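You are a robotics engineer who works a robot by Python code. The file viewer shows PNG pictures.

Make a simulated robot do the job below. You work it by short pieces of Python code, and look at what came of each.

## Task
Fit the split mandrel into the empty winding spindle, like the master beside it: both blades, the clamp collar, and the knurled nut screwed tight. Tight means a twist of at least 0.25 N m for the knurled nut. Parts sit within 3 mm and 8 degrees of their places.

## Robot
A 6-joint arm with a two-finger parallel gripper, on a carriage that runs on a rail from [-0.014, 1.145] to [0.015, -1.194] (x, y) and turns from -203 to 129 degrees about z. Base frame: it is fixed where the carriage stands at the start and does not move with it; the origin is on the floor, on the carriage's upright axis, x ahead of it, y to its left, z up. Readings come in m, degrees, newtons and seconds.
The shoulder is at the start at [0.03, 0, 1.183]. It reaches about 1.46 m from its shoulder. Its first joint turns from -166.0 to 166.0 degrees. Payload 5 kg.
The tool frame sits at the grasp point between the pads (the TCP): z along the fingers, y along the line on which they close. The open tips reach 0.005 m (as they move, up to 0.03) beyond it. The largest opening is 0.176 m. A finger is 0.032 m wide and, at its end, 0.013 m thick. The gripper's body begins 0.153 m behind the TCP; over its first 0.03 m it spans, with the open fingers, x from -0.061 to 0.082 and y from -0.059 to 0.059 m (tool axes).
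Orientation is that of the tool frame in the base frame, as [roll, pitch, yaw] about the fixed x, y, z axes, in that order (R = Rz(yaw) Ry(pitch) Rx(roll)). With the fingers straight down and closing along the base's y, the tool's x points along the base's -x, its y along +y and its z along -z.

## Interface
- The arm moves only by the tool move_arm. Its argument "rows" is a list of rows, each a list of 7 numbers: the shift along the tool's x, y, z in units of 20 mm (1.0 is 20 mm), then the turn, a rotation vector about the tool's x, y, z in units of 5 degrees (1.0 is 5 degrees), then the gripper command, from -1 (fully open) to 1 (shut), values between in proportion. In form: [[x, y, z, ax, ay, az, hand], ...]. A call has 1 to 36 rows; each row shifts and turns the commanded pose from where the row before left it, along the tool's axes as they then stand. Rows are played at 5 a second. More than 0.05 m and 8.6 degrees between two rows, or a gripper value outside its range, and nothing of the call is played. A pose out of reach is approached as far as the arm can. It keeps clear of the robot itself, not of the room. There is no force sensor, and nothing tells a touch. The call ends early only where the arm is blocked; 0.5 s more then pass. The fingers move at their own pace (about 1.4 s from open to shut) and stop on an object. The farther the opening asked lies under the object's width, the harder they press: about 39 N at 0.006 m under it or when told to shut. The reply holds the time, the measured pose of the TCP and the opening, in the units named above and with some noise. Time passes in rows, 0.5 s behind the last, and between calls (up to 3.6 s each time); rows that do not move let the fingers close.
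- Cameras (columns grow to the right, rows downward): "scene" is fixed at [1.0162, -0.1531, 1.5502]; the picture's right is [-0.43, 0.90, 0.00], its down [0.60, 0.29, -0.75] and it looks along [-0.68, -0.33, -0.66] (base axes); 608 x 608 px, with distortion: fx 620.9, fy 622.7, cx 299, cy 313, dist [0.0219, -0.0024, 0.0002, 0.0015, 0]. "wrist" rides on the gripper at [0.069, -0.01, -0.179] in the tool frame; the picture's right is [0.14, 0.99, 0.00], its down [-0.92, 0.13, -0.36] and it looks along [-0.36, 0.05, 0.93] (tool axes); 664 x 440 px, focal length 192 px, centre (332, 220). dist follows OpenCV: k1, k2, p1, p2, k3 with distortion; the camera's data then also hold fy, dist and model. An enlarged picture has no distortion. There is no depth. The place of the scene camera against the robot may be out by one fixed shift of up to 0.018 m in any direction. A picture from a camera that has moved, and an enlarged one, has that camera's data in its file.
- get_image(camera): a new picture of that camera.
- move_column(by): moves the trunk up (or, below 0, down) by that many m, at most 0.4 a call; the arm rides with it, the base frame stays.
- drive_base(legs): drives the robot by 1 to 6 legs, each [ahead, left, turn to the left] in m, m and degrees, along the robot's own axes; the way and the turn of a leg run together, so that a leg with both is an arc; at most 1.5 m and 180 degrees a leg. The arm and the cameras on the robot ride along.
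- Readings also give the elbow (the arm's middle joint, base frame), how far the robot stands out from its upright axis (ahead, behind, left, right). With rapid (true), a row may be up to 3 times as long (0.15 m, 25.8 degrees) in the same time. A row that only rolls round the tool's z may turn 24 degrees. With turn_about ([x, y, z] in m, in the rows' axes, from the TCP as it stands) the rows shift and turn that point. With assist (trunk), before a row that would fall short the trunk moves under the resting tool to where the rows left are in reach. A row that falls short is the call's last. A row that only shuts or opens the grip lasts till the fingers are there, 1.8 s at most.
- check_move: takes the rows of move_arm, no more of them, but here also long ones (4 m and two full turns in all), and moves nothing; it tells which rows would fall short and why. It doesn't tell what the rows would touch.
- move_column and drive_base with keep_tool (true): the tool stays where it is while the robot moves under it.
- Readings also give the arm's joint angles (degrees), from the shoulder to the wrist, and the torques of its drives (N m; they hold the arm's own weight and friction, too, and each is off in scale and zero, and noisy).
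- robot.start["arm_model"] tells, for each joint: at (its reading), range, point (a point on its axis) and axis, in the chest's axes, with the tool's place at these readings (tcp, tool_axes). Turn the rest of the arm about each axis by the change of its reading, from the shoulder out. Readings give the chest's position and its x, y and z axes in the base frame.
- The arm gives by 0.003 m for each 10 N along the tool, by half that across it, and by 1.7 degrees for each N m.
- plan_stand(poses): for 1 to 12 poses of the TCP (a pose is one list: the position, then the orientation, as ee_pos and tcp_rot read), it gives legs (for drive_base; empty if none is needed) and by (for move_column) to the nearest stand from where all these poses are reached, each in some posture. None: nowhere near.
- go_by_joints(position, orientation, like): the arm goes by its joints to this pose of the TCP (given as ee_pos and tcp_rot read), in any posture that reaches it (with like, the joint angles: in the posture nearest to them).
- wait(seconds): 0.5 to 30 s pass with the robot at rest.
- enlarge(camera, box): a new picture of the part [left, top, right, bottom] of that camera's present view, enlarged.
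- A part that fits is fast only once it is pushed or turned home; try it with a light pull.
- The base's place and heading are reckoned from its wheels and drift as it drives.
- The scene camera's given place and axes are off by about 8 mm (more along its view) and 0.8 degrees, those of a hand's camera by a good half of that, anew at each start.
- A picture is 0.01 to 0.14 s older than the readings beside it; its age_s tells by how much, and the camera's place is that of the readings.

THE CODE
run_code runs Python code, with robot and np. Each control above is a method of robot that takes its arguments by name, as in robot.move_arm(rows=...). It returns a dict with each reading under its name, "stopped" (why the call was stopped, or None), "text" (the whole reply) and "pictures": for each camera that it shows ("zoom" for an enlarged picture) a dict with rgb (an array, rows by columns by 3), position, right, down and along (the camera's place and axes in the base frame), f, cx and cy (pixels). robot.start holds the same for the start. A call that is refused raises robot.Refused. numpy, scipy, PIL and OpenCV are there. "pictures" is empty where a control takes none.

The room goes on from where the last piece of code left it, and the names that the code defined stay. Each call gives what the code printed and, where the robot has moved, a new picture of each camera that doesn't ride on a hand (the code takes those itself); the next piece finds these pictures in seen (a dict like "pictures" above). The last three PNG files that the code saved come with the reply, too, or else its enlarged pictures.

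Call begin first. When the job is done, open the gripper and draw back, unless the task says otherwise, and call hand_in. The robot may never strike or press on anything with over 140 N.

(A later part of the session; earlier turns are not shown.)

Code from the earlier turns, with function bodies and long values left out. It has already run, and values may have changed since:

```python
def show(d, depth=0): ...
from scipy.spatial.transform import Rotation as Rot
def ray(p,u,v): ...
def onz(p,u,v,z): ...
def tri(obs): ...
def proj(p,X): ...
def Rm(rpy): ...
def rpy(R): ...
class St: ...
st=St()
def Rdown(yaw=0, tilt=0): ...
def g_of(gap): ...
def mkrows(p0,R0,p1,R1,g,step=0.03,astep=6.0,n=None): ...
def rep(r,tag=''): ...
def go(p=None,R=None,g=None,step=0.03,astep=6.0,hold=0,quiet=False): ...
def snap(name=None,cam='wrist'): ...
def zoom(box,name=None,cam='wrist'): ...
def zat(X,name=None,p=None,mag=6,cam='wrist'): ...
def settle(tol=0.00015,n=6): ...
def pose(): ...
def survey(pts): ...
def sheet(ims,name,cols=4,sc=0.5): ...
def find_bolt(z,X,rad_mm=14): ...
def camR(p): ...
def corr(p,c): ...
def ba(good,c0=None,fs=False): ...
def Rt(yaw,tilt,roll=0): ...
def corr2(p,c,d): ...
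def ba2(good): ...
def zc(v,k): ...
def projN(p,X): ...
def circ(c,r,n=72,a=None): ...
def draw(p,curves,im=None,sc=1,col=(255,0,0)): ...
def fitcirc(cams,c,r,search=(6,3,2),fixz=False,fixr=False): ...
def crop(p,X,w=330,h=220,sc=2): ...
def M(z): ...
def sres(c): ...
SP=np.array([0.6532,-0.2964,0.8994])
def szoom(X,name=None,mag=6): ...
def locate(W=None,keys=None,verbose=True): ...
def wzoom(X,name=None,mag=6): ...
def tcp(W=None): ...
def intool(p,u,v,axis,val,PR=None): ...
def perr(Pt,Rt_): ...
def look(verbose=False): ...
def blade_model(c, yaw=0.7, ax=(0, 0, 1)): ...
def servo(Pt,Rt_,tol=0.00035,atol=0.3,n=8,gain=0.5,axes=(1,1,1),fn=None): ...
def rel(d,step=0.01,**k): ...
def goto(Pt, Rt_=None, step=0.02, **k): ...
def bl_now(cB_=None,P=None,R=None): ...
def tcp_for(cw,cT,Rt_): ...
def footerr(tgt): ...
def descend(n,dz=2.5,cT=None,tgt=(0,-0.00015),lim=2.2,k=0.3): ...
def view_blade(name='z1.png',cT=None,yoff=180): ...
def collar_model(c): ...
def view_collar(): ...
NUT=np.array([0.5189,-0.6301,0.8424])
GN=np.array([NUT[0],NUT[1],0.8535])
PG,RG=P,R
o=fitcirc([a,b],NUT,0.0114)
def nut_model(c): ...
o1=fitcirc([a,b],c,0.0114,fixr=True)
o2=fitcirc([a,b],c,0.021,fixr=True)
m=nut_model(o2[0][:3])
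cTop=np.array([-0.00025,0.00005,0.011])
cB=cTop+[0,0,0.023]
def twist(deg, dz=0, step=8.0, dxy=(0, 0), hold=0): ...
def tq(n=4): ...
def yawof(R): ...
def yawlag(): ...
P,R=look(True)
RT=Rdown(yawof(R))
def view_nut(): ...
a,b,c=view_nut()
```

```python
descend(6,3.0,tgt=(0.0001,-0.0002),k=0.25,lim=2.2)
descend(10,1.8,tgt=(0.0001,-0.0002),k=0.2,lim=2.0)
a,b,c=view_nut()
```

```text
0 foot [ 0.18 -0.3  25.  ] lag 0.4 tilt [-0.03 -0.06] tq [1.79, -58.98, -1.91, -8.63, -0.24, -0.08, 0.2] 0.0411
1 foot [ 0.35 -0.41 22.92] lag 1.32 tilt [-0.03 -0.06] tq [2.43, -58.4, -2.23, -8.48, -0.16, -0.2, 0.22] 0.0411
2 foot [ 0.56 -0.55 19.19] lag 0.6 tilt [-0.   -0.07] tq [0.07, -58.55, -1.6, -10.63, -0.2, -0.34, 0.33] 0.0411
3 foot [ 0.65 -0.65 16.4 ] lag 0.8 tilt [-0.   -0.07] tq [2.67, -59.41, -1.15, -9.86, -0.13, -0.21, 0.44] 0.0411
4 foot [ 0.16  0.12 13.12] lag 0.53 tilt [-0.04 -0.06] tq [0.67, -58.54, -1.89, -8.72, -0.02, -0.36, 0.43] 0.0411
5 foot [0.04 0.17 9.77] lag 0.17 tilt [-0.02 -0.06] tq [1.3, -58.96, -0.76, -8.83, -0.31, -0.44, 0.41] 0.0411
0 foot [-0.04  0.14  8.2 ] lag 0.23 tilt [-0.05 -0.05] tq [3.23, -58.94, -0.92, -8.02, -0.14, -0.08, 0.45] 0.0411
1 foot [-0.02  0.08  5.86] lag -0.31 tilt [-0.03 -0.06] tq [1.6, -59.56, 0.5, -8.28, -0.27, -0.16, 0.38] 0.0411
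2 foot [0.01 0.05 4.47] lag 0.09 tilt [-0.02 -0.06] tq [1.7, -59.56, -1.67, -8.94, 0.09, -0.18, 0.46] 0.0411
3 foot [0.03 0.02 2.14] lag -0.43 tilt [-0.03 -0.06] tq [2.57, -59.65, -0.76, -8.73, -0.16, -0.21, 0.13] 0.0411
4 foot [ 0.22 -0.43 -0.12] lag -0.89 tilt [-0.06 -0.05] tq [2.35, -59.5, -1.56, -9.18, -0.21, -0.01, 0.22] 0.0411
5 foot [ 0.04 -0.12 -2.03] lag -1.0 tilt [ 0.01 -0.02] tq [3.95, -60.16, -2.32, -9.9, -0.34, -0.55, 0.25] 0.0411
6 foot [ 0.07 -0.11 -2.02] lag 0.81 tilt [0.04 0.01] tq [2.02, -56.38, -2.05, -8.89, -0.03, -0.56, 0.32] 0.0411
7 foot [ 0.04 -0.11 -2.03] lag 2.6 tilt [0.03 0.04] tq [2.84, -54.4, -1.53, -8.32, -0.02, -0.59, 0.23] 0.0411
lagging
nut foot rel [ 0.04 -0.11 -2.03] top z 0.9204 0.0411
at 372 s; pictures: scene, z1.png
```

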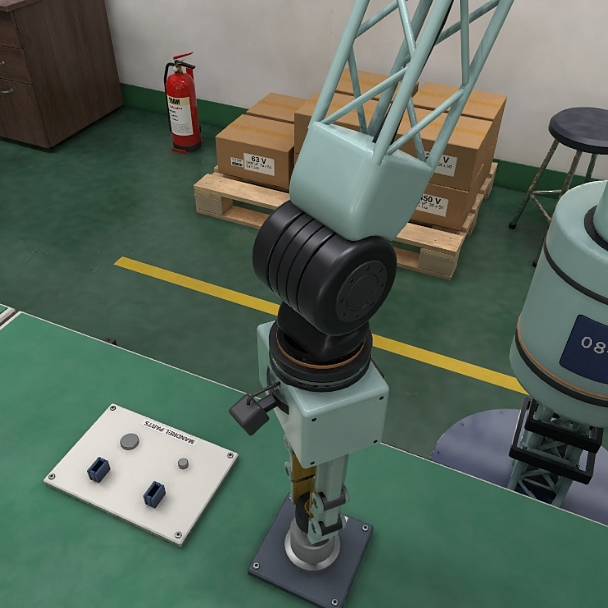

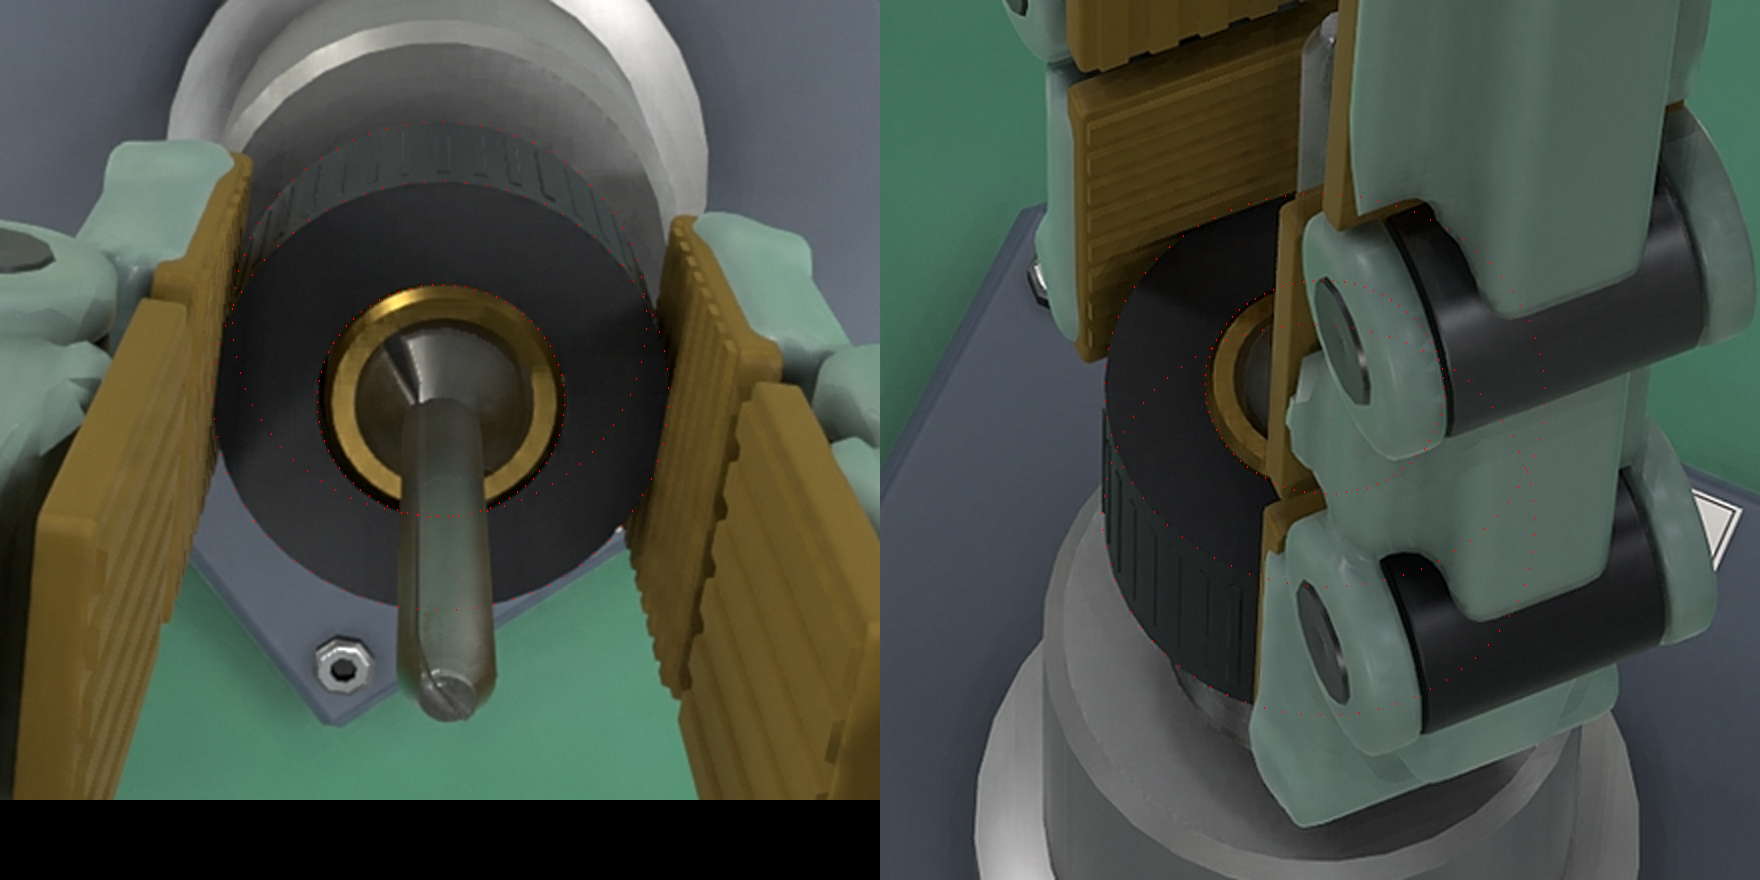

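```python
tot=[0]
def status(tag=''):
    P,R=look(); t=tq(3); f=(P+R@cB-SP)*1000
    print(tag,'turned',tot[0],'j7',st.last['joint angles'][6],'top',round((P+R@cTop)[2],5),'xy',np.round(f[:2],2),'cmd-P',np.round((st.p-P)*1000,1),'yawlag',round(yawlag(),2),'tilt',np.round(np.degrees(-R[:2,2]),2),'tq',np.round(t[[1,3,6]],2),'gap',st.last['finger_gap'])
    return P,R,t
P,R,t=status(); off0=(st.p-P)[2]
for i in range(4):
    r=twist(40,dz=0,step=6); tot[0]+=40
    P,R,t=status()
    if r['stopped'] or abs(t[6]-0.3)>0.35: break
    d=(P[2]+off0+0.0005-st.p[2])*1000
    if abs(d)>0.3: rel([0,0,d],quiet=True)
a,b,c=view_nut()
```

```text
turned 0 j7 -163.0 top 0.9204 xy [ 0.07 -0.13] cmd-P [-1.  -0.5 -1.9] yawlag 0.12 tilt [0.06 0.04] tq [-54.79  -6.99   0.37] gap 0.0411
 turned 40 j7 -123.2 top 0.9202 xy [-0.04 -0.17] cmd-P [-0.8 -0.4 -1.7] yawlag 0.37 tilt [0.12 0.03] tq [-54.52  -7.87   0.47] gap 0.0411
 turned 80 j7 -81.9 top 0.91996 xy [-0.32 -0.58] cmd-P [-0.4 -0.3 -1.4] yawlag 0.25 tilt [0.29 0.55] tq [-55.43  -8.17   0.39] gap 0.0408
 turned 120 j7 -41.9 top 0.91974 xy [-0.67 -0.19] cmd-P [-0.1 -0.7 -1.2] yawlag 0.28 tilt [0.56 0.38] tq [-57.12 -10.17   0.41] gap 0.0408
 turned 160 j7 -2.7 top 0.91956 xy [-0.55  0.21] cmd-P [-0.2 -1.  -1. ] yawlag 0.28 tilt [0.57 0.02] tq [-57.09 -11.29   0.35] gap 0.0408
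nut foot rel [-0.55  0.21 -2.84] top z 0.9196 0.0408
at 392 s; pictures: scene, z1.png
```

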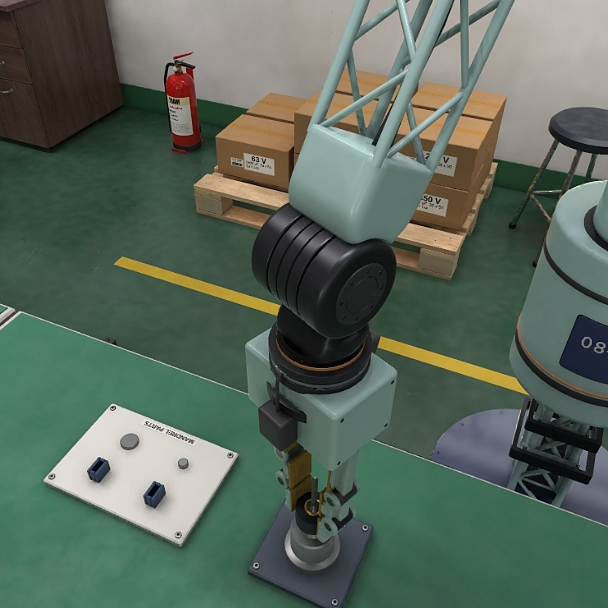

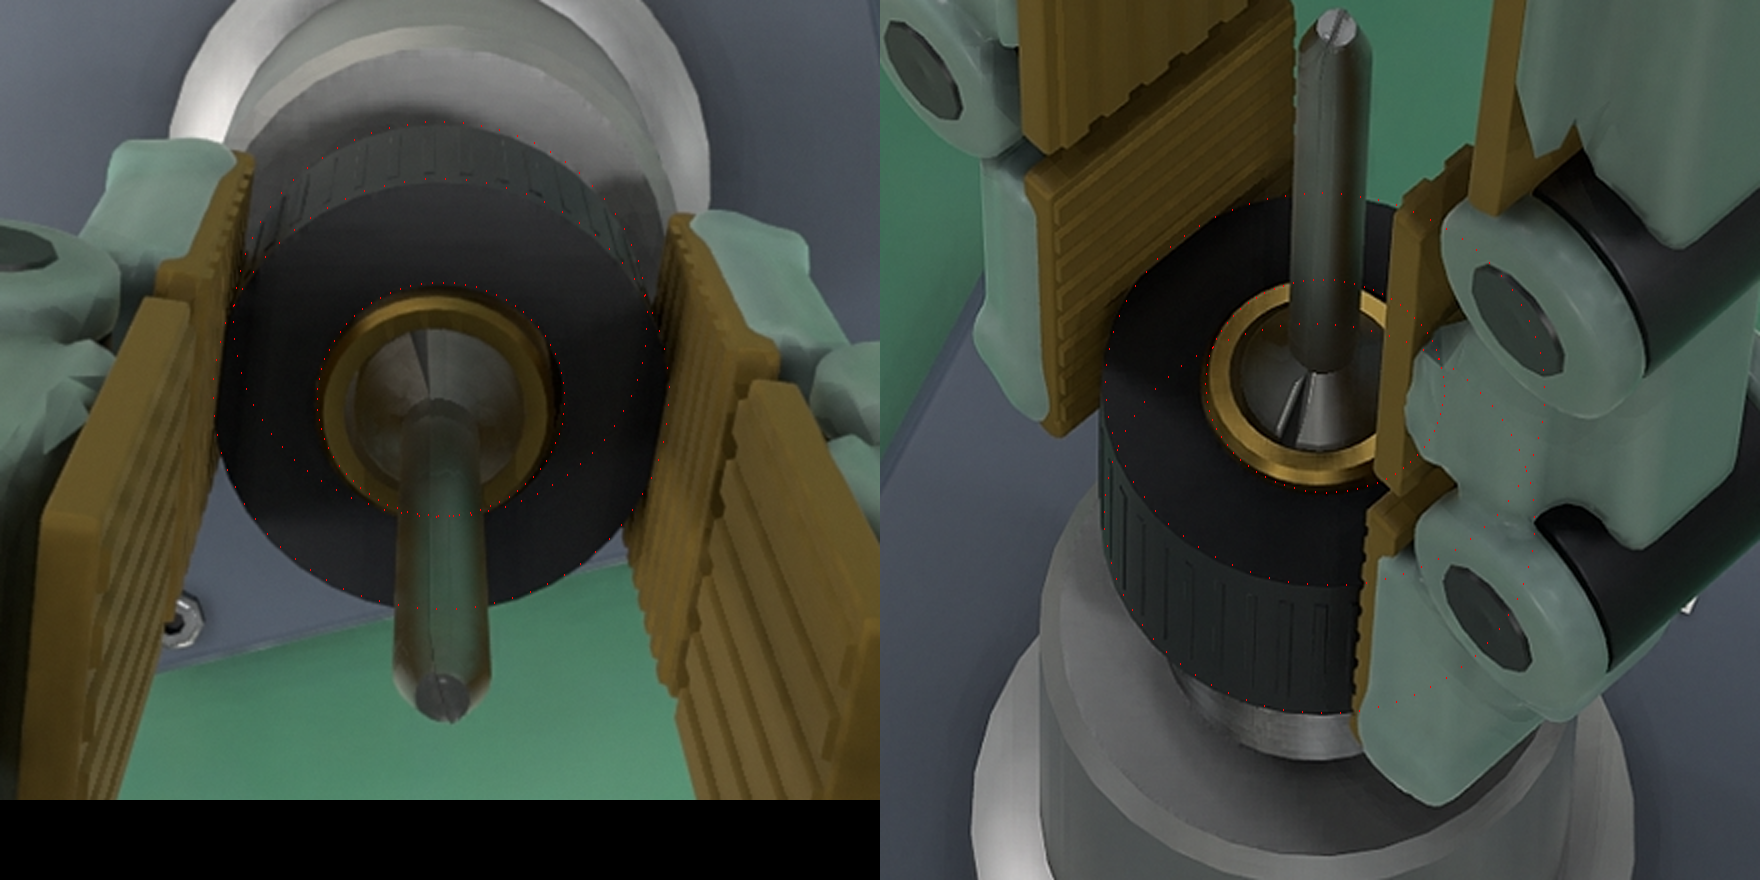

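```python
def stroke(total,chunk=55,tqlim=0.35):
    done=0
    while done<total-1e-6:
        d=min(chunk,total-done); r=twist(d,dz=-2.0*d/360,step=6); done+=d; tot[0]+=d
        P,R,t=status()
        if r['stopped'] or abs(t[6]-0.3)>tqlim: print('stop'); break
stroke(165)
a,b,c=view_nut()
```

```text
turned 215 j7 51.4 top 0.9193 xy [-0.13  0.51] cmd-P [-0.7 -1.3 -1.4] yawlag 0.24 tilt [ 0.48 -0.36] tq [-56.6   -9.12   0.41] gap 0.0408
 turned 270 j7 105.6 top 0.91886 xy [0.2  0.26] cmd-P [-1.1 -0.9 -1.3] yawlag 0.41 tilt [ 0.15 -0.5 ] tq [-56.79  -7.36   0.43] gap 0.0404
 turned 325 j7 160.4 top 0.91861 xy [ 0.33 -0.  ] cmd-P [-1.2 -0.5 -1.3] yawlag 0.34 tilt [-0.07 -0.44] tq [-57.5   -7.78   0.28] gap 0.0404
nut foot rel [ 0.33 -0.   -3.79] top z 0.9186 0.0404
at 407 s; pictures: scene, z1.png
```

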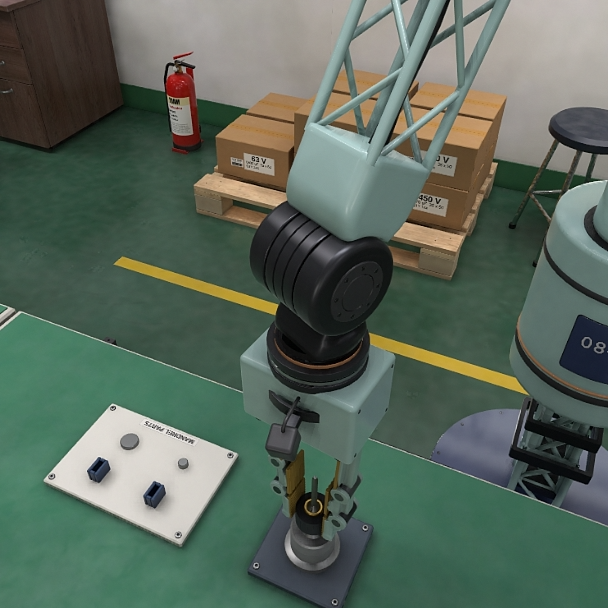

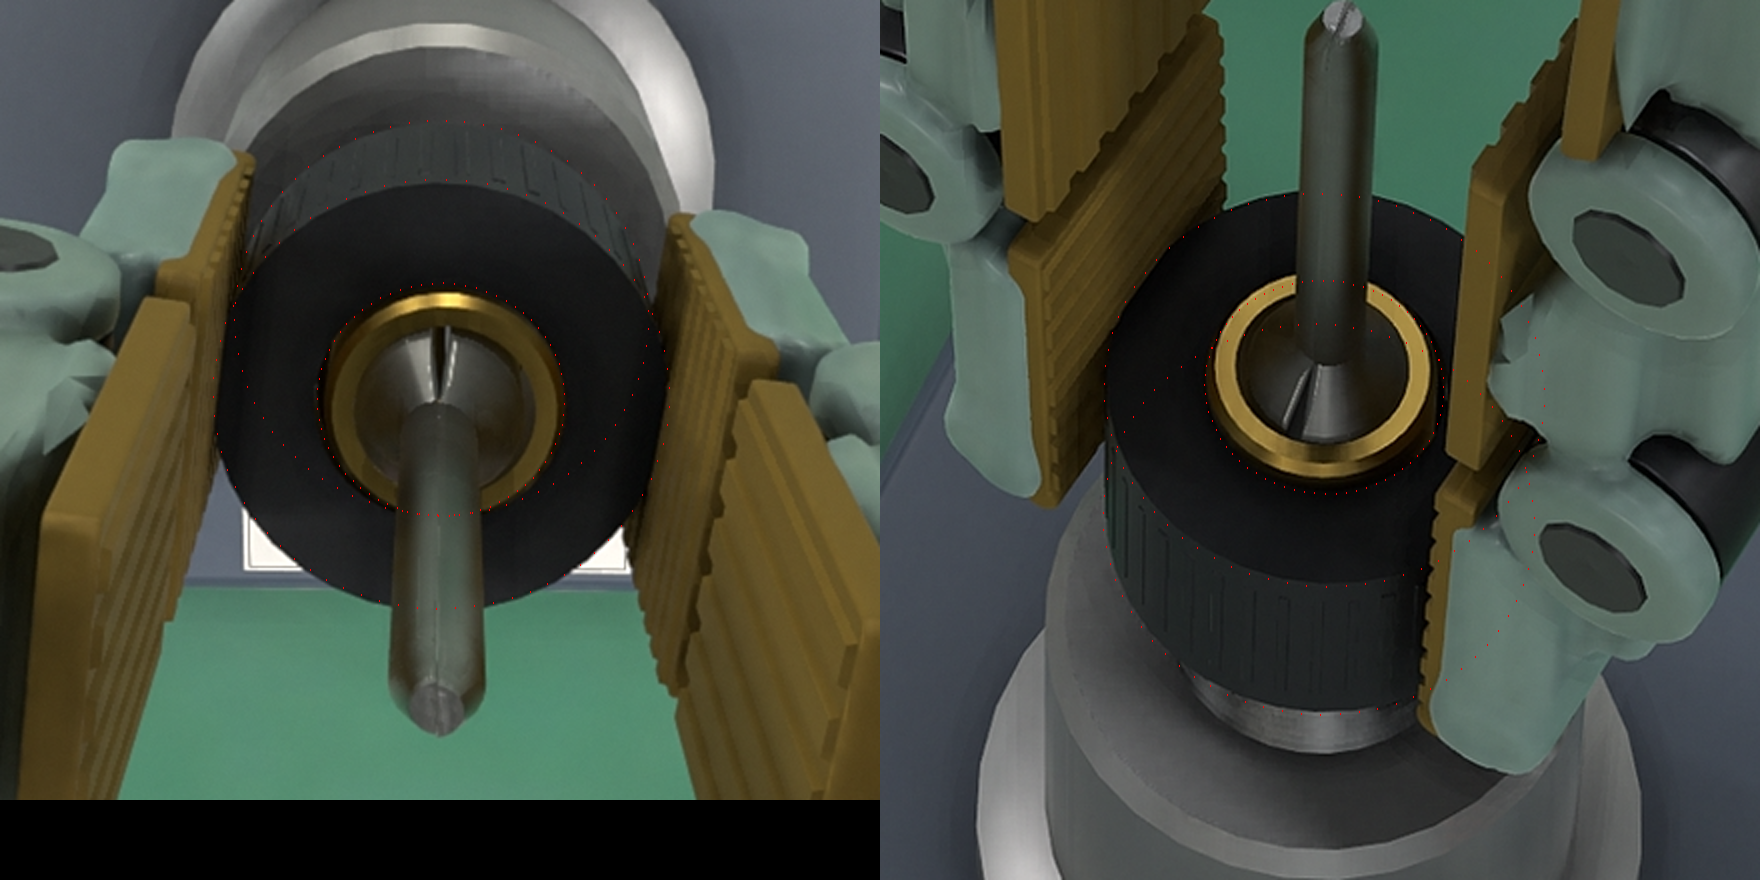

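```python
def regrip(ztop):
    global RT,cTop,cB
    go(g=g_of(0.046),hold=2,quiet=True); go(g=g_of(0.060),hold=2,quiet=True)
    j7=st.last['joint angles'][6]; twist(-(j7+165),step=8); twist(2)
    P,R=look(); RT=Rdown(yawof(R))
    tgt=np.array([SP[0],SP[1],ztop])
    a=wzoom(tgt); o=fitcirc([a,szoom(tgt)],tgt,0.021,fixr=True,search=(4,2)); print('nut top free',o)
    cTop=np.array([0,0,0.011]); cB=cTop+[0,0,0.023]
    servo(None,None,tol=np.array([0.0004,0.0004,0.001]),atol=0.25,gain=0.4,n=12,fn=footerr(tgt-[0,0,0.023]))
    P,R=tcp(); cTop=np.array([0,0,P[2]-ztop]); cB=cTop+[0,0,0.023]
    go(g=g_of(0.047),hold=2,quiet=True); go(g=g_of(0.039),hold=3,quiet=True); go(g=g_of(0.030),hold=3,quiet=True)
    status('regripped')
regrip(0.9186)
stroke(325,65)
a,b,c=view_nut()
```

```text
nut top free (array([ 0.6531, -0.2964,  0.9187,  0.021 ]), np.float64(0.25768719173025023), 89)
  servo 0 [-0.14  0.23  1.16] [0.01 0.18 0.  ]
  servo 3 [-0.11  0.29  0.13] [ 0.01  0.17 -0.  ]
regripped turned 325 j7 -162.1 top 0.91863 xy [ 0.23 -0.16] cmd-P [-1.3 -0.5 -0.2] yawlag 0.39 tilt [-0.17 -0.02] tq [-58.56  -7.72   0.38] gap 0.0414
 turned 390 j7 -96.4 top 0.9184 xy [-0.03 -0.27] cmd-P [-1.1 -0.5 -0.4] yawlag 0.19 tilt [-0.07  0.19] tq [-59.66  -8.97   0.51] gap 0.0414
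 turned 455 j7 -31.3 top 0.91814 xy [-0.3 -0.1] cmd-P [-1.  -0.6 -0.5] yawlag 0.31 tilt [0.12 0.2 ] tq [-58.78  -8.36   0.22] gap 0.0414
 turned 520 j7 33.2 top 0.91788 xy [-0.16  0.21] cmd-P [-1.2 -0.8 -0.6] yawlag 0.4 tilt [ 0.26 -0.08] tq [-59.06  -8.45   0.26] gap 0.0414
 turned 585 j7 97.9 top 0.9176 xy [0.12 0.15] cmd-P [-1.4 -0.7 -0.6] yawlag 0.29 tilt [ 0.12 -0.22] tq [-61.25  -7.3    0.31] gap 0.0414
 turned 650 j7 162.9 top 0.91735 xy [-0.02  0.07] cmd-P [-1.3 -0.6 -0.8] yawlag 0.43 tilt [ 0.24 -0.21] tq [-61.17  -8.88   0.3 ] gap 0.0414
nut foot rel [-0.02  0.07 -5.04] top z 0.9174 0.0414
at 457 s; pictures: scene, z1.png
```

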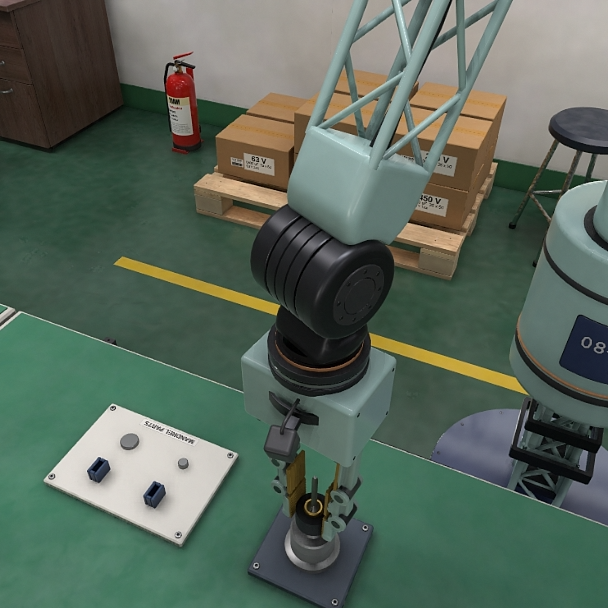

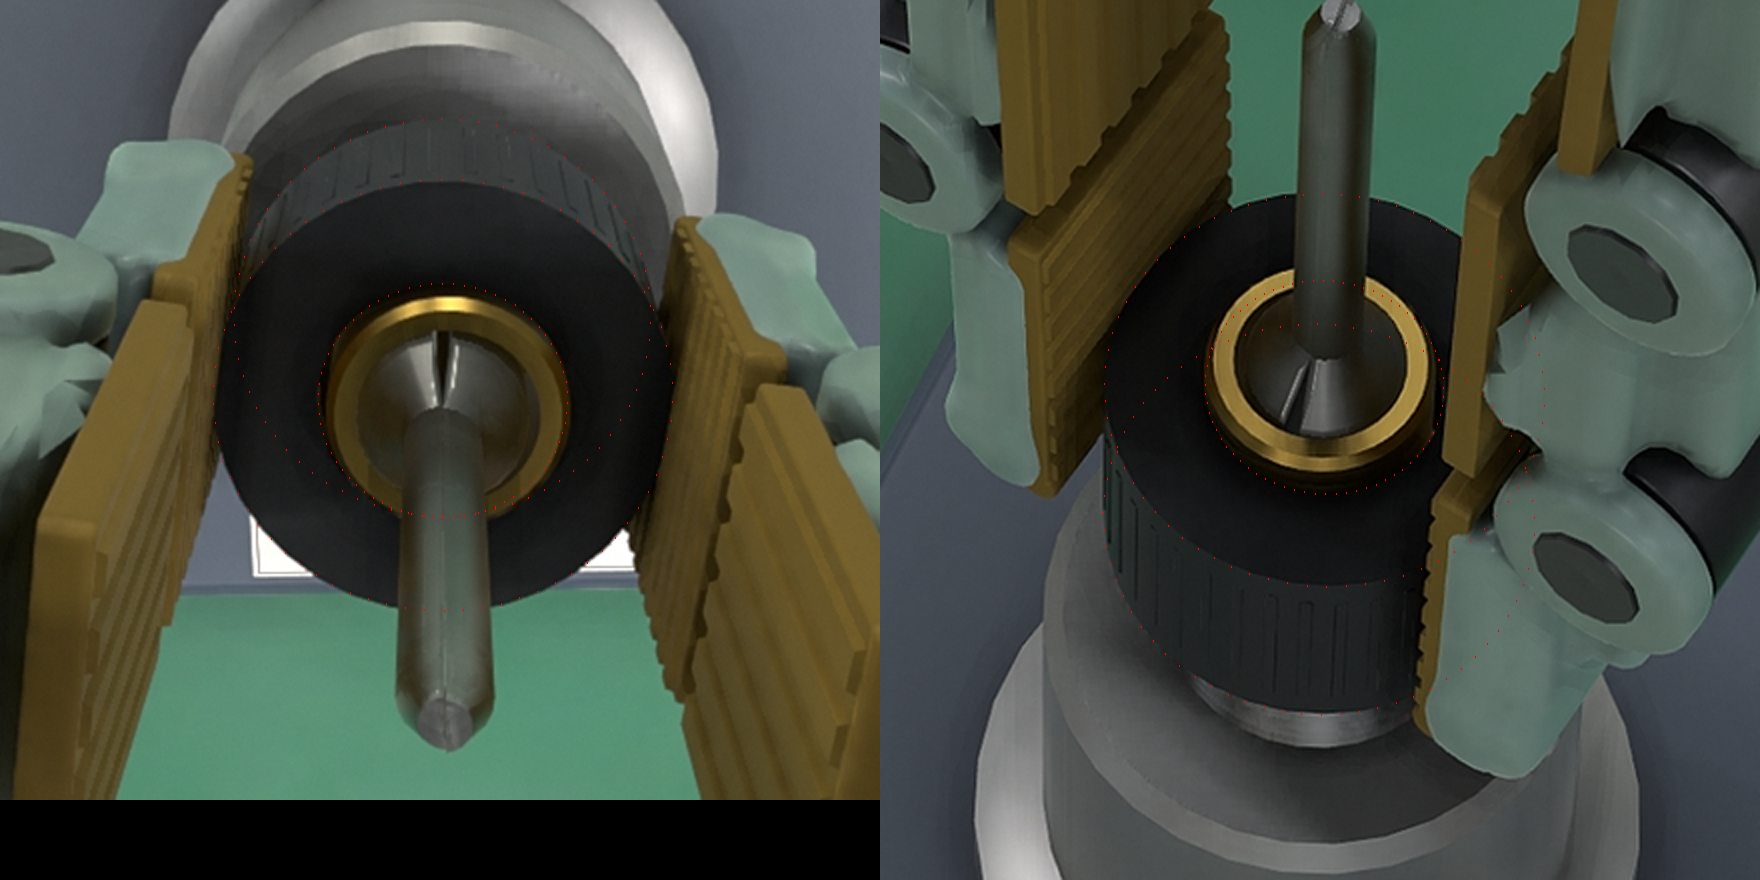

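```python
def stroke(total,chunk=55,tqlim=0.35):
    done=0
    while done<total-1e-6:
        d=min(chunk,total-done); r=twist(d,dz=-1.5*d/360,step=6); done+=d; tot[0]+=d
        P,R,t=status()
        if r['stopped'] or abs(t[6]-0.3)>tqlim or yawlag()>1.0: print('stop'); return False
    return True
regrip(0.91735)
ok=stroke(325,65)
if ok:
    z=(tcp()[0]+tcp()[1]@cTop)[2]; regrip(z); ok=stroke(160,40)
a,b,c=view_nut()
```

```text
nut top free (array([ 0.6532, -0.2964,  0.9174,  0.021 ]), np.float64(0.2135301525595642), 88)
  servo 0 [-0.25  0.58 -1.1 ] [-0.01  0.16  0.  ]
  servo 2 [ 0.23 -0.31 -0.07] [0.   0.17 0.  ]
regripped turned 650 j7 -162.9 top 0.91739 xy [-0.26  0.29] cmd-P [-0.8 -0.8 -1.9] yawlag 0.34 tilt [-0.21 -0.01] tq [-58.34  -8.81   0.43] gap 0.0418
 turned 715 j7 -97.8 top 0.91711 xy [0.15 0.3 ] cmd-P [-1.3 -0.8 -1.9] yawlag 0.33 tilt [-0.1  0. ] tq [-58.38  -8.26   0.26] gap 0.0418
 turned 780 j7 -32.5 top 0.91686 xy [0.33 0.02] cmd-P [-1.6 -0.6 -1.9] yawlag 0.4 tilt [0.03 0.1 ] tq [-59.86  -6.1    0.42] gap 0.0418
 turned 845 j7 33.2 top 0.91669 xy [ 0.22 -0.36] cmd-P [-1.5 -0.4 -2. ] yawlag 0.24 tilt [0.07 0.34] tq [-60.98  -6.2    0.37] gap 0.0418
 turned 910 j7 97.7 top 0.91635 xy [-0.3  -0.26] cmd-P [-1.1 -0.3 -1.9] yawlag 0.28 tilt [0.28 0.04] tq [-64.06 -10.08   0.27] gap 0.0418
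 turned 975 j7 162.0 top 0.91604 xy [-0.36  0.1 ] cmd-P [-0.9 -0.4 -1.9] yawlag 0.2 tilt [ 0.15 -0.28] tq [-63.73 -10.63   0.22] gap 0.0418
nut top free (array([ 0.6532, -0.2964,  0.9161,  0.021 ]), np.float64(0.23040345997725453), 90)
  servo 0 [ 0.96 -0.15 -1.86] [-0.02  0.06 -0.  ]
  servo 2 [-0.39  0.35  0.13] [-0.02  0.05 -0.  ]
regripped turned 975 j7 -162.8 top 0.91607 xy [ 0.39 -0.34] cmd-P [-1.2 -0.5 -3.5] yawlag 0.43 tilt [-0.06 -0.03] tq [-59.56  -8.41   0.31] gap 0.042
 turned 1015 j7 -122.4 top 0.91603 xy [ 0.2 -0.6] cmd-P [-1.  -0.2 -3.7] yawlag 0.08 tilt [ 0.02 -0.  ] tq [-56.51  -7.56   0.4 ] gap 0.042
 turned 1055 j7 -82.4 top 0.91581 xy [-0.23 -0.48] cmd-P [-0.6 -0.4 -3.6] yawlag 0.26 tilt [0.01 0.09] tq [-59.95  -8.39   0.24] gap 0.042
 turned 1095 j7 -42.4 top 0.91561 xy [-0.52 -0.2 ] cmd-P [-0.3 -0.7 -3.6] yawlag 0.31 tilt [0.03 0.12] tq [-59.08  -8.74   0.25] gap 0.042
 turned 1135 j7 -2.5 top 0.91541 xy [-0.49  0.18] cmd-P [-0.4 -1.  -3.5] yawlag 0.41 tilt [0.12 0.05] tq [-59.61  -8.83   0.33] gap 0.042
nut foot rel [-0.49  0.18 -6.99] top z 0.9154 0.042
at 546 s; pictures: scene, z1.png
```

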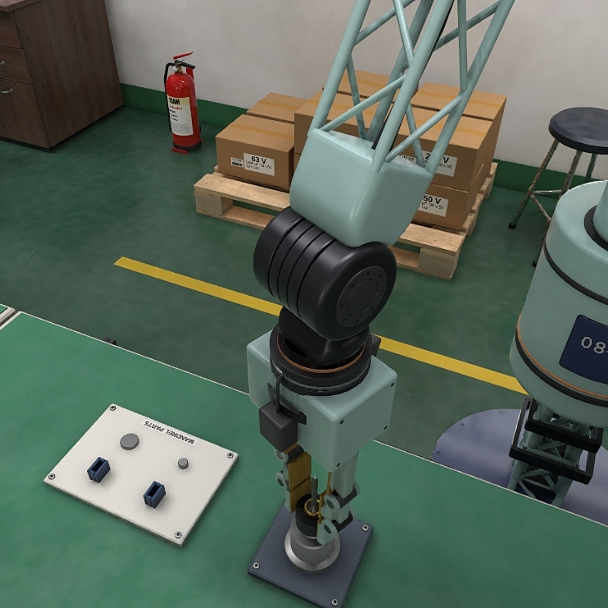

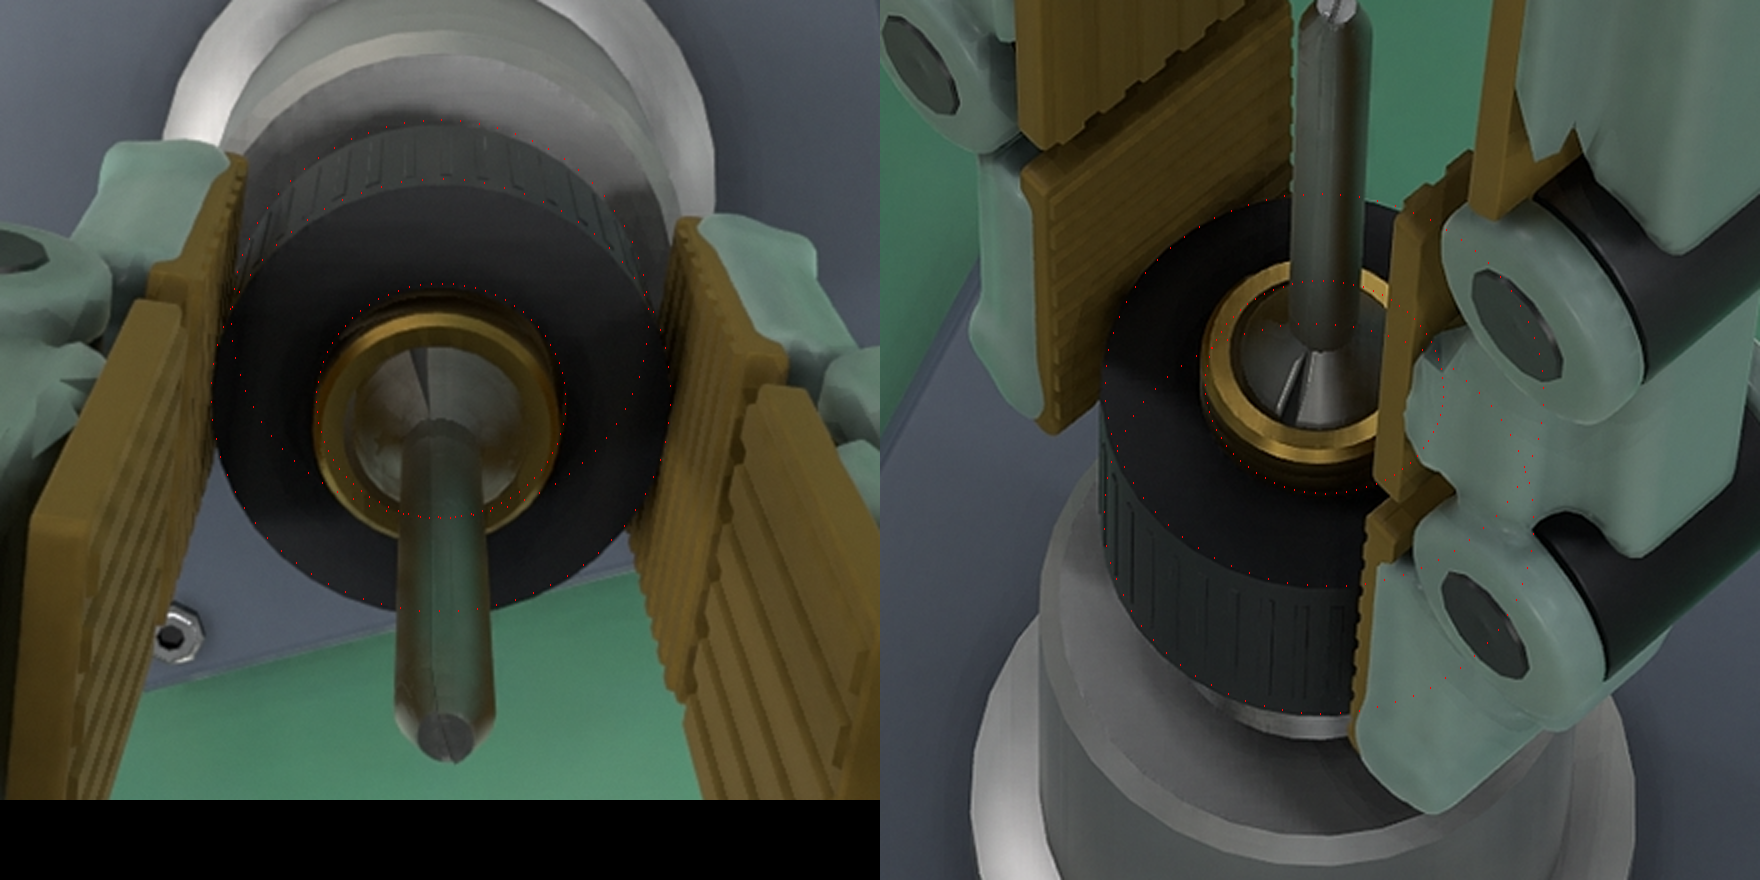

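```python
regrip(0.9154)
ok=stroke(120,30,0.25)
if ok: ok=stroke(200,8,0.25)
a,b,c=view_nut()
```

```text
nut top free (array([ 0.6532, -0.2964,  0.9154,  0.021 ]), np.float64(0.25766132481918447), 97)
  servo 0 [-0.03  0.89 -0.56] [ 0.08 -0.17 -0.  ]
  servo 2 [ 0.36  0.02 -0.55] [ 0.07 -0.19  0.  ]
regripped turned 1135 j7 -163.7 top 0.91543 xy [-0.1   0.06] cmd-P [-0.9 -0.2 -4.7] yawlag 0.43 tilt [0.19 0.08] tq [-59.58  -9.01   0.27] gap 0.0401
 turned 1165 j7 -133.5 top 0.91527 xy [-0.04  0.08] cmd-P [-0.9 -0.2 -4.7] yawlag 0.08 tilt [ 0.2  -0.01] tq [-57.14  -6.22   0.42] gap 0.0401
 turned 1195 j7 -102.9 top 0.9152 xy [-0.05 -0.  ] cmd-P [-0.9 -0.3 -4.7] yawlag 0.41 tilt [0.18 0.39] tq [-56.8   -6.31   0.29] gap 0.0401
 turned 1225 j7 -73.0 top 0.91508 xy [ 0.02 -0.  ] cmd-P [-1.1 -0.2 -4.7] yawlag 0.29 tilt [0.38 0.26] tq [-58.9   -7.7    0.18] gap 0.0401
 turned 1255 j7 -43.4 top 0.91496 xy [-0.04  0.03] cmd-P [-1.1 -0.2 -4.7] yawlag 0.37 tilt [0.42 0.07] tq [-58.65  -8.93   0.24] gap 0.0401
 turned 1263 j7 -35.8 top 0.91495 xy [0.08 0.02] cmd-P [-0.9 -0.2 -4.8] yawlag 0.34 tilt [0.02 0.08] tq [-58.5   -5.61   0.24] gap 0.0401
 turned 1271 j7 -27.8 top 0.9149 xy [ 0.05 -0.02] cmd-P [-1.  -0.1 -4.7] yawlag 0.59 tilt [0.24 0.09] tq [-57.59  -7.57   0.45] gap 0.0401
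 turned 1279 j7 -19.4 top 0.91485 xy [ 0.02 -0.04] cmd-P [-1.  -0.1 -4.7] yawlag 0.14 tilt [0.22 0.09] tq [-56.68  -6.13   0.27] gap 0.0401
 turned 1287 j7 -11.6 top 0.91481 xy [ 0.04 -0.02] cmd-P [-1.  -0.1 -4.7] yawlag 0.24 tilt [0.23 0.04] tq [-56.67  -5.49   0.31] gap 0.0401
 turned 1295 j7 -3.6 top 0.91477 xy [ 0.02 -0.03] cmd-P [-1.  -0.1 -4.7] yawlag 0.13 tilt [0.18 0.02] tq [-58.    -6.52   0.21] gap 0.0401
 turned 1303 j7 4.8 top 0.91475 xy [ 0.04 -0.09] cmd-P [-0.9 -0.1 -4.7] yawlag 0.1 tilt [0.04 0.23] tq [-59.25  -7.24   0.34] gap 0.0401
 turned 1311 j7 12.8 top 0.9147 xy [ 0.06 -0.11] cmd-P [-1.  -0.1 -4.7] yawlag 0.14 tilt [0.13 0.2 ] tq [-58.98  -6.77   0.39] gap 0.0401
 turned 1319 j7 20.3 top 0.91466 xy [ 0.02 -0.12] cmd-P [-0.9 -0.1 -4.7] yawlag 0.6 tilt [0.14 0.18] tq [-59.12  -7.76   0.33] gap 0.0401
 turned 1327 j7 28.5 top 0.91461 xy [ 0.08 -0.13] cmd-P [-1.  -0.  -4.7] yawlag 0.29 tilt [0.19 0.13] tq [-59.1   -8.09   0.36] gap 0.0401
 turned 1335 j7 36.3 top 0.91466 xy [ 0.01 -0.12] cmd-P [-1.  -0.1 -4.8] yawlag 0.53 tilt [0.18 0.13] tq [-57.45  -6.11   0.4 ] gap 0.0401
 turned 1343 j7 44.8 top 0.91466 xy [ 0.02 -0.09] cmd-P [-1.  -0.1 -4.8] yawlag 0.11 tilt [0.23 0.18] tq [-58.99  -6.84   0.39] gap 0.0401
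 turned 1351 j7 52.7 top 0.9146 xy [-0.02 -0.11] cmd-P [-1.  -0.1 -4.8] yawlag 0.2 tilt [0.22 0.15] tq [-59.7   -9.56   0.23] gap 0.0401
 turned 1359 j7 60.6 top 0.91455 xy [-0.01 -0.11] cmd-P [-1.  -0.1 -4.8] yawlag 0.28 tilt [0.24 0.13] tq [-59.53  -8.35   0.33] gap 0.0401
 turned 1367 j7 68.6 top 0.91457 xy [-0.02 -0.07] cmd-P [-1.  -0.1 -4.8] yawlag 0.23 tilt [0.28 0.12] tq [-61.81  -8.96   0.28] gap 0.0401
 turned 1375 j7 76.6 top 0.9144 xy [-0.12 -0.08] cmd-P [-0.9 -0.1 -4.7] yawlag 0.21 tilt [0.23 0.09] tq [-61.02 -10.21   0.37] gap 0.0401
 turned 1383 j7 84.2 top 0.91439 xy [ 0.   -0.09] cmd-P [-1.  -0.  -4.7] yawlag 0.56 tilt [0.34 0.01] tq [-60.92  -9.29   0.22] gap 0.0401
 turned 1391 j7 92.5 top 0.91432 xy [-0.02 -0.07] cmd-P [-1.  -0.  -4.7] yawlag 0.16 tilt [ 0.33 -0.02] tq [-60.54  -9.24   0.32] gap 0.0401
 turned 1399 j7 100.2 top 0.91441 xy [-0.08  0.02] cmd-P [-0.9 -0.1 -4.8] yawlag 0.41 tilt [ 0.27 -0.  ] tq [-61.35  -9.77   0.36] gap 0.0401
 turned 1407 j7 108.3 top 0.91434 xy [-0.08 -0.02] cmd-P [-0.9 -0.  -4.7] yawlag 0.28 tilt [ 0.27 -0.05] tq [-65.85 -11.37   0.33] gap 0.0401
 turned 1415 j7 116.0 top 0.91433 xy [-0.09 -0.03] cmd-P [-0.9 -0.  -4.8] yawlag 0.52 tilt [ 0.24 -0.07] tq [-63.44 -10.75   0.41] gap 0.0401
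 turned 1423 j7 124.4 top 0.91434 xy [-0.05  0.02] cmd-P [-1.  -0.1 -4.8] yawlag 0.07 tilt [ 0.29 -0.06] tq [-65.5   -9.23   0.18] gap 0.0401
 turned 1431 j7 132.0 top 0.91427 xy [-0.08  0.02] cmd-P [-0.9 -0.  -4.8] yawlag 0.36 tilt [ 0.27 -0.1 ] tq [-64.22  -9.69   0.31] gap 0.0401
 turned 1439 j7 140.1 top 0.91427 xy [-0.05  0.05] cmd-P [-1.  -0.1 -4.8] yawlag 0.28 tilt [ 0.28 -0.11] tq [-63.79  -9.58   0.35] gap 0.0401
 turned 1447 j7 147.8 top 0.91425 xy [-0.07  0.06] cmd-P [-0.9 -0.1 -4.8] yawlag 0.69 tilt [ 0.27 -0.11] tq [-63.79 -10.15   0.43] gap 0.0401
 turned 1455 j7 156.0 top 0.91422 xy [-0.04  0.05] cmd-P [-1.  -0.1 -4.8] yawlag 0.42 tilt [ 0.31 -0.14] tq [-66.65 -11.01   0.25] gap 0.0401
nut foot rel [-0.04  0.05 -8.18] top z 0.9142 0.0401
at 664 s; pictures: scene, z1.png
```

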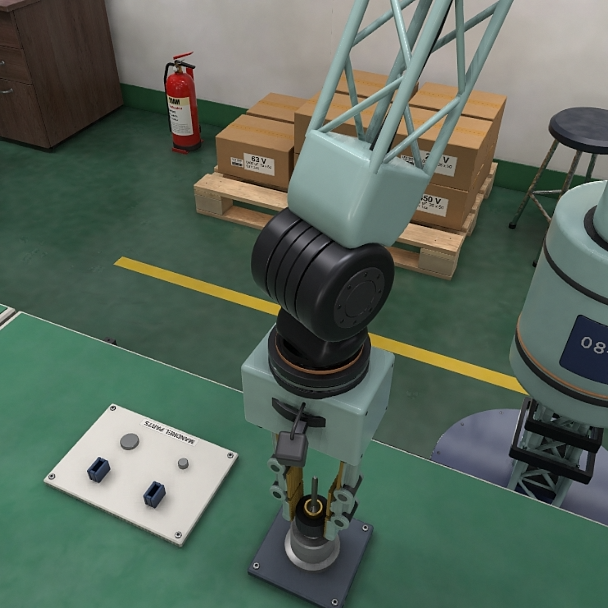

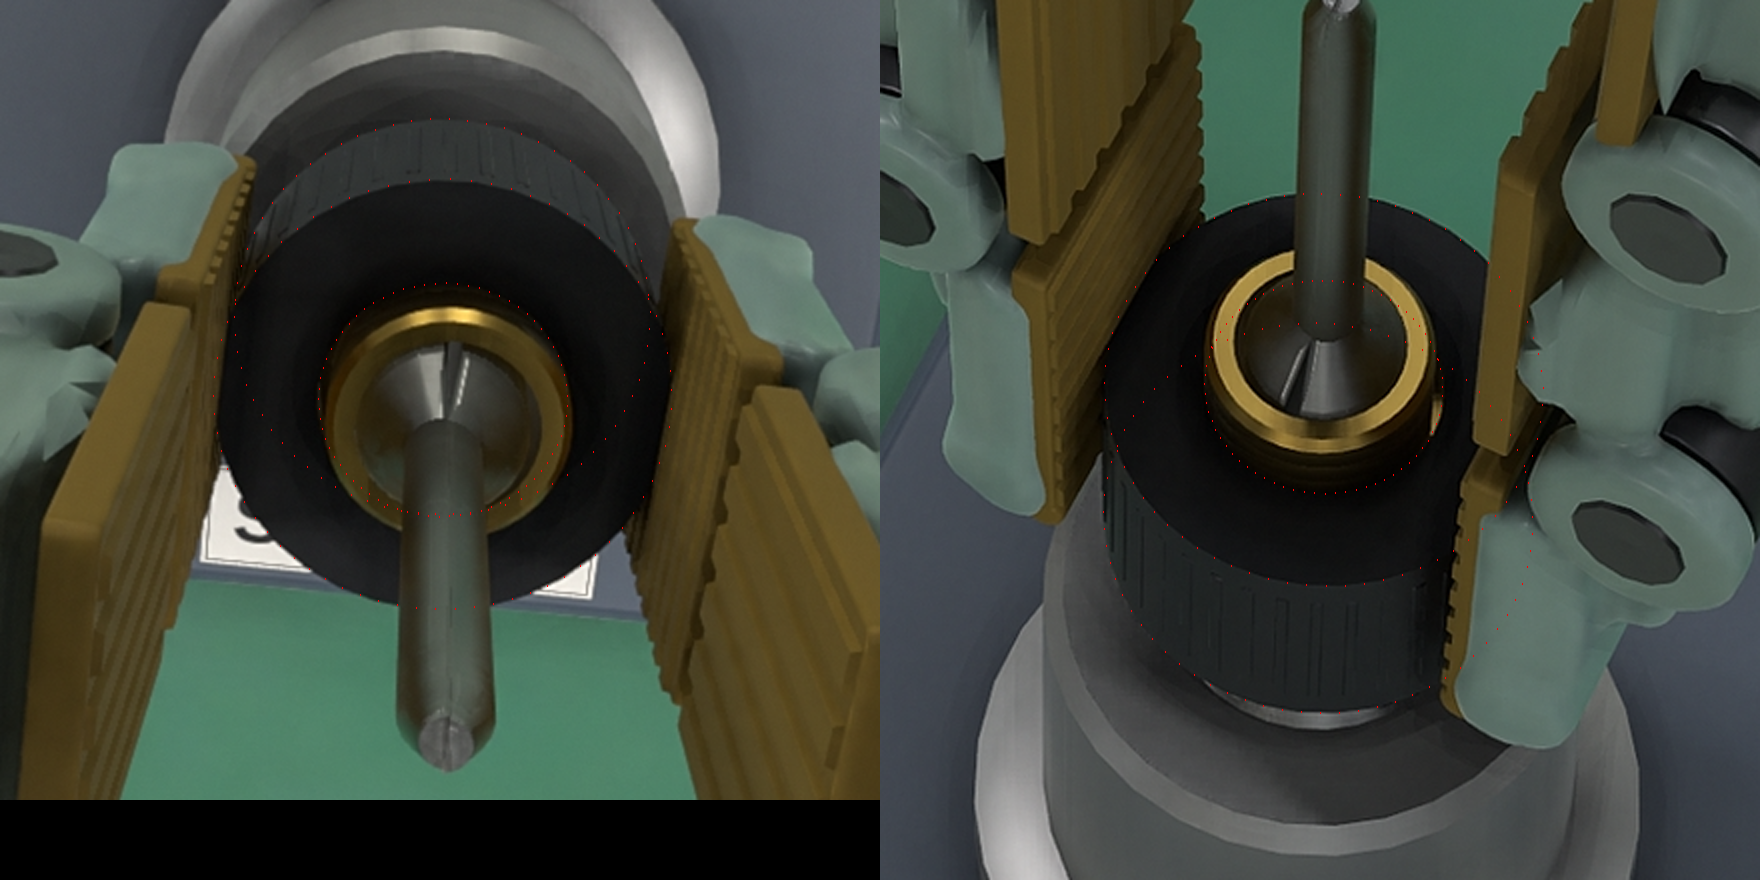

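```python
regrip(0.9142)
ok=stroke(160,8,0.25)
a,b,c=view_nut()
```

```text
nut top free (array([ 0.6531, -0.2964,  0.9141,  0.021 ]), np.float64(0.2499400079836375), 90)
  servo 0 [-0.3  -0.15 -1.34] [ 0.2   0.17 -0.  ]
  servo 1 [-0.32 -0.11 -0.36] [0.19 0.15 0.  ]
regripped turned 1455 j7 -163.1 top 0.91439 xy [-0.06  0.12] cmd-P [-0.9 -0.2 -5.3] yawlag 0.25 tilt [ 0.06 -0.04] tq [-59.17  -9.9    0.47] gap 0.0416
 turned 1463 j7 -155.4 top 0.91438 xy [-0.05  0.11] cmd-P [-0.9 -0.2 -5.4] yawlag 0.55 tilt [ 0.02 -0.08] tq [-59.87  -7.41   0.41] gap 0.0416
 turned 1471 j7 -147.5 top 0.9143 xy [-0.06  0.11] cmd-P [-0.9 -0.2 -5.3] yawlag 0.61 tilt [-0.04 -0.09] tq [-59.27  -8.26   0.46] gap 0.0416
 turned 1479 j7 -139.5 top 0.91435 xy [-0.01  0.1 ] cmd-P [-0.9 -0.2 -5.4] yawlag 0.62 tilt [-0.02 -0.11] tq [-58.81  -8.24   0.34] gap 0.0416
 turned 1487 j7 -131.8 top 0.91426 xy [-0.03  0.14] cmd-P [-0.9 -0.2 -5.3] yawlag 0.92 tilt [-0.09 -0.08] tq [-59.95  -8.23   0.48] gap 0.0421
 turned 1495 j7 -123.0 top 0.91434 xy [0.03 0.32] cmd-P [-1.  -0.6 -5.4] yawlag 0.71 tilt [-0.07  0.14] tq [-59.22  -8.86   0.51] gap 0.0421
 turned 1503 j7 -114.6 top 0.91424 xy [-0.05  0.85] cmd-P [-0.9 -1.1 -5.4] yawlag 0.46 tilt [-0.02  0.13] tq [-58.88  -7.99   0.48] gap 0.0417
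 turned 1511 j7 -107.1 top 0.9143 xy [0.11 1.14] cmd-P [-1.  -1.3 -5.5] yawlag 0.2 tilt [-0.05 -0.06] tq [-58.49  -8.27   0.24] gap 0.0413
 turned 1519 j7 -98.5 top 0.91436 xy [0.1  0.09] cmd-P [-0.9 -0.5 -5.6] yawlag 0.89 tilt [-0.18  0.42] tq [-58.58  -8.61   0.52] gap 0.0409
 turned 1527 j7 -90.6 top 0.91436 xy [0.07 0.16] cmd-P [-1.  -0.6 -5.6] yawlag 1.03 tilt [-0.12  0.5 ] tq [-57.59  -7.81   0.62] gap 0.0409
stop
nut foot rel [ 0.07  0.16 -8.04] top z 0.9144 0.0409
at 715 s; pictures: scene, z1.png
```

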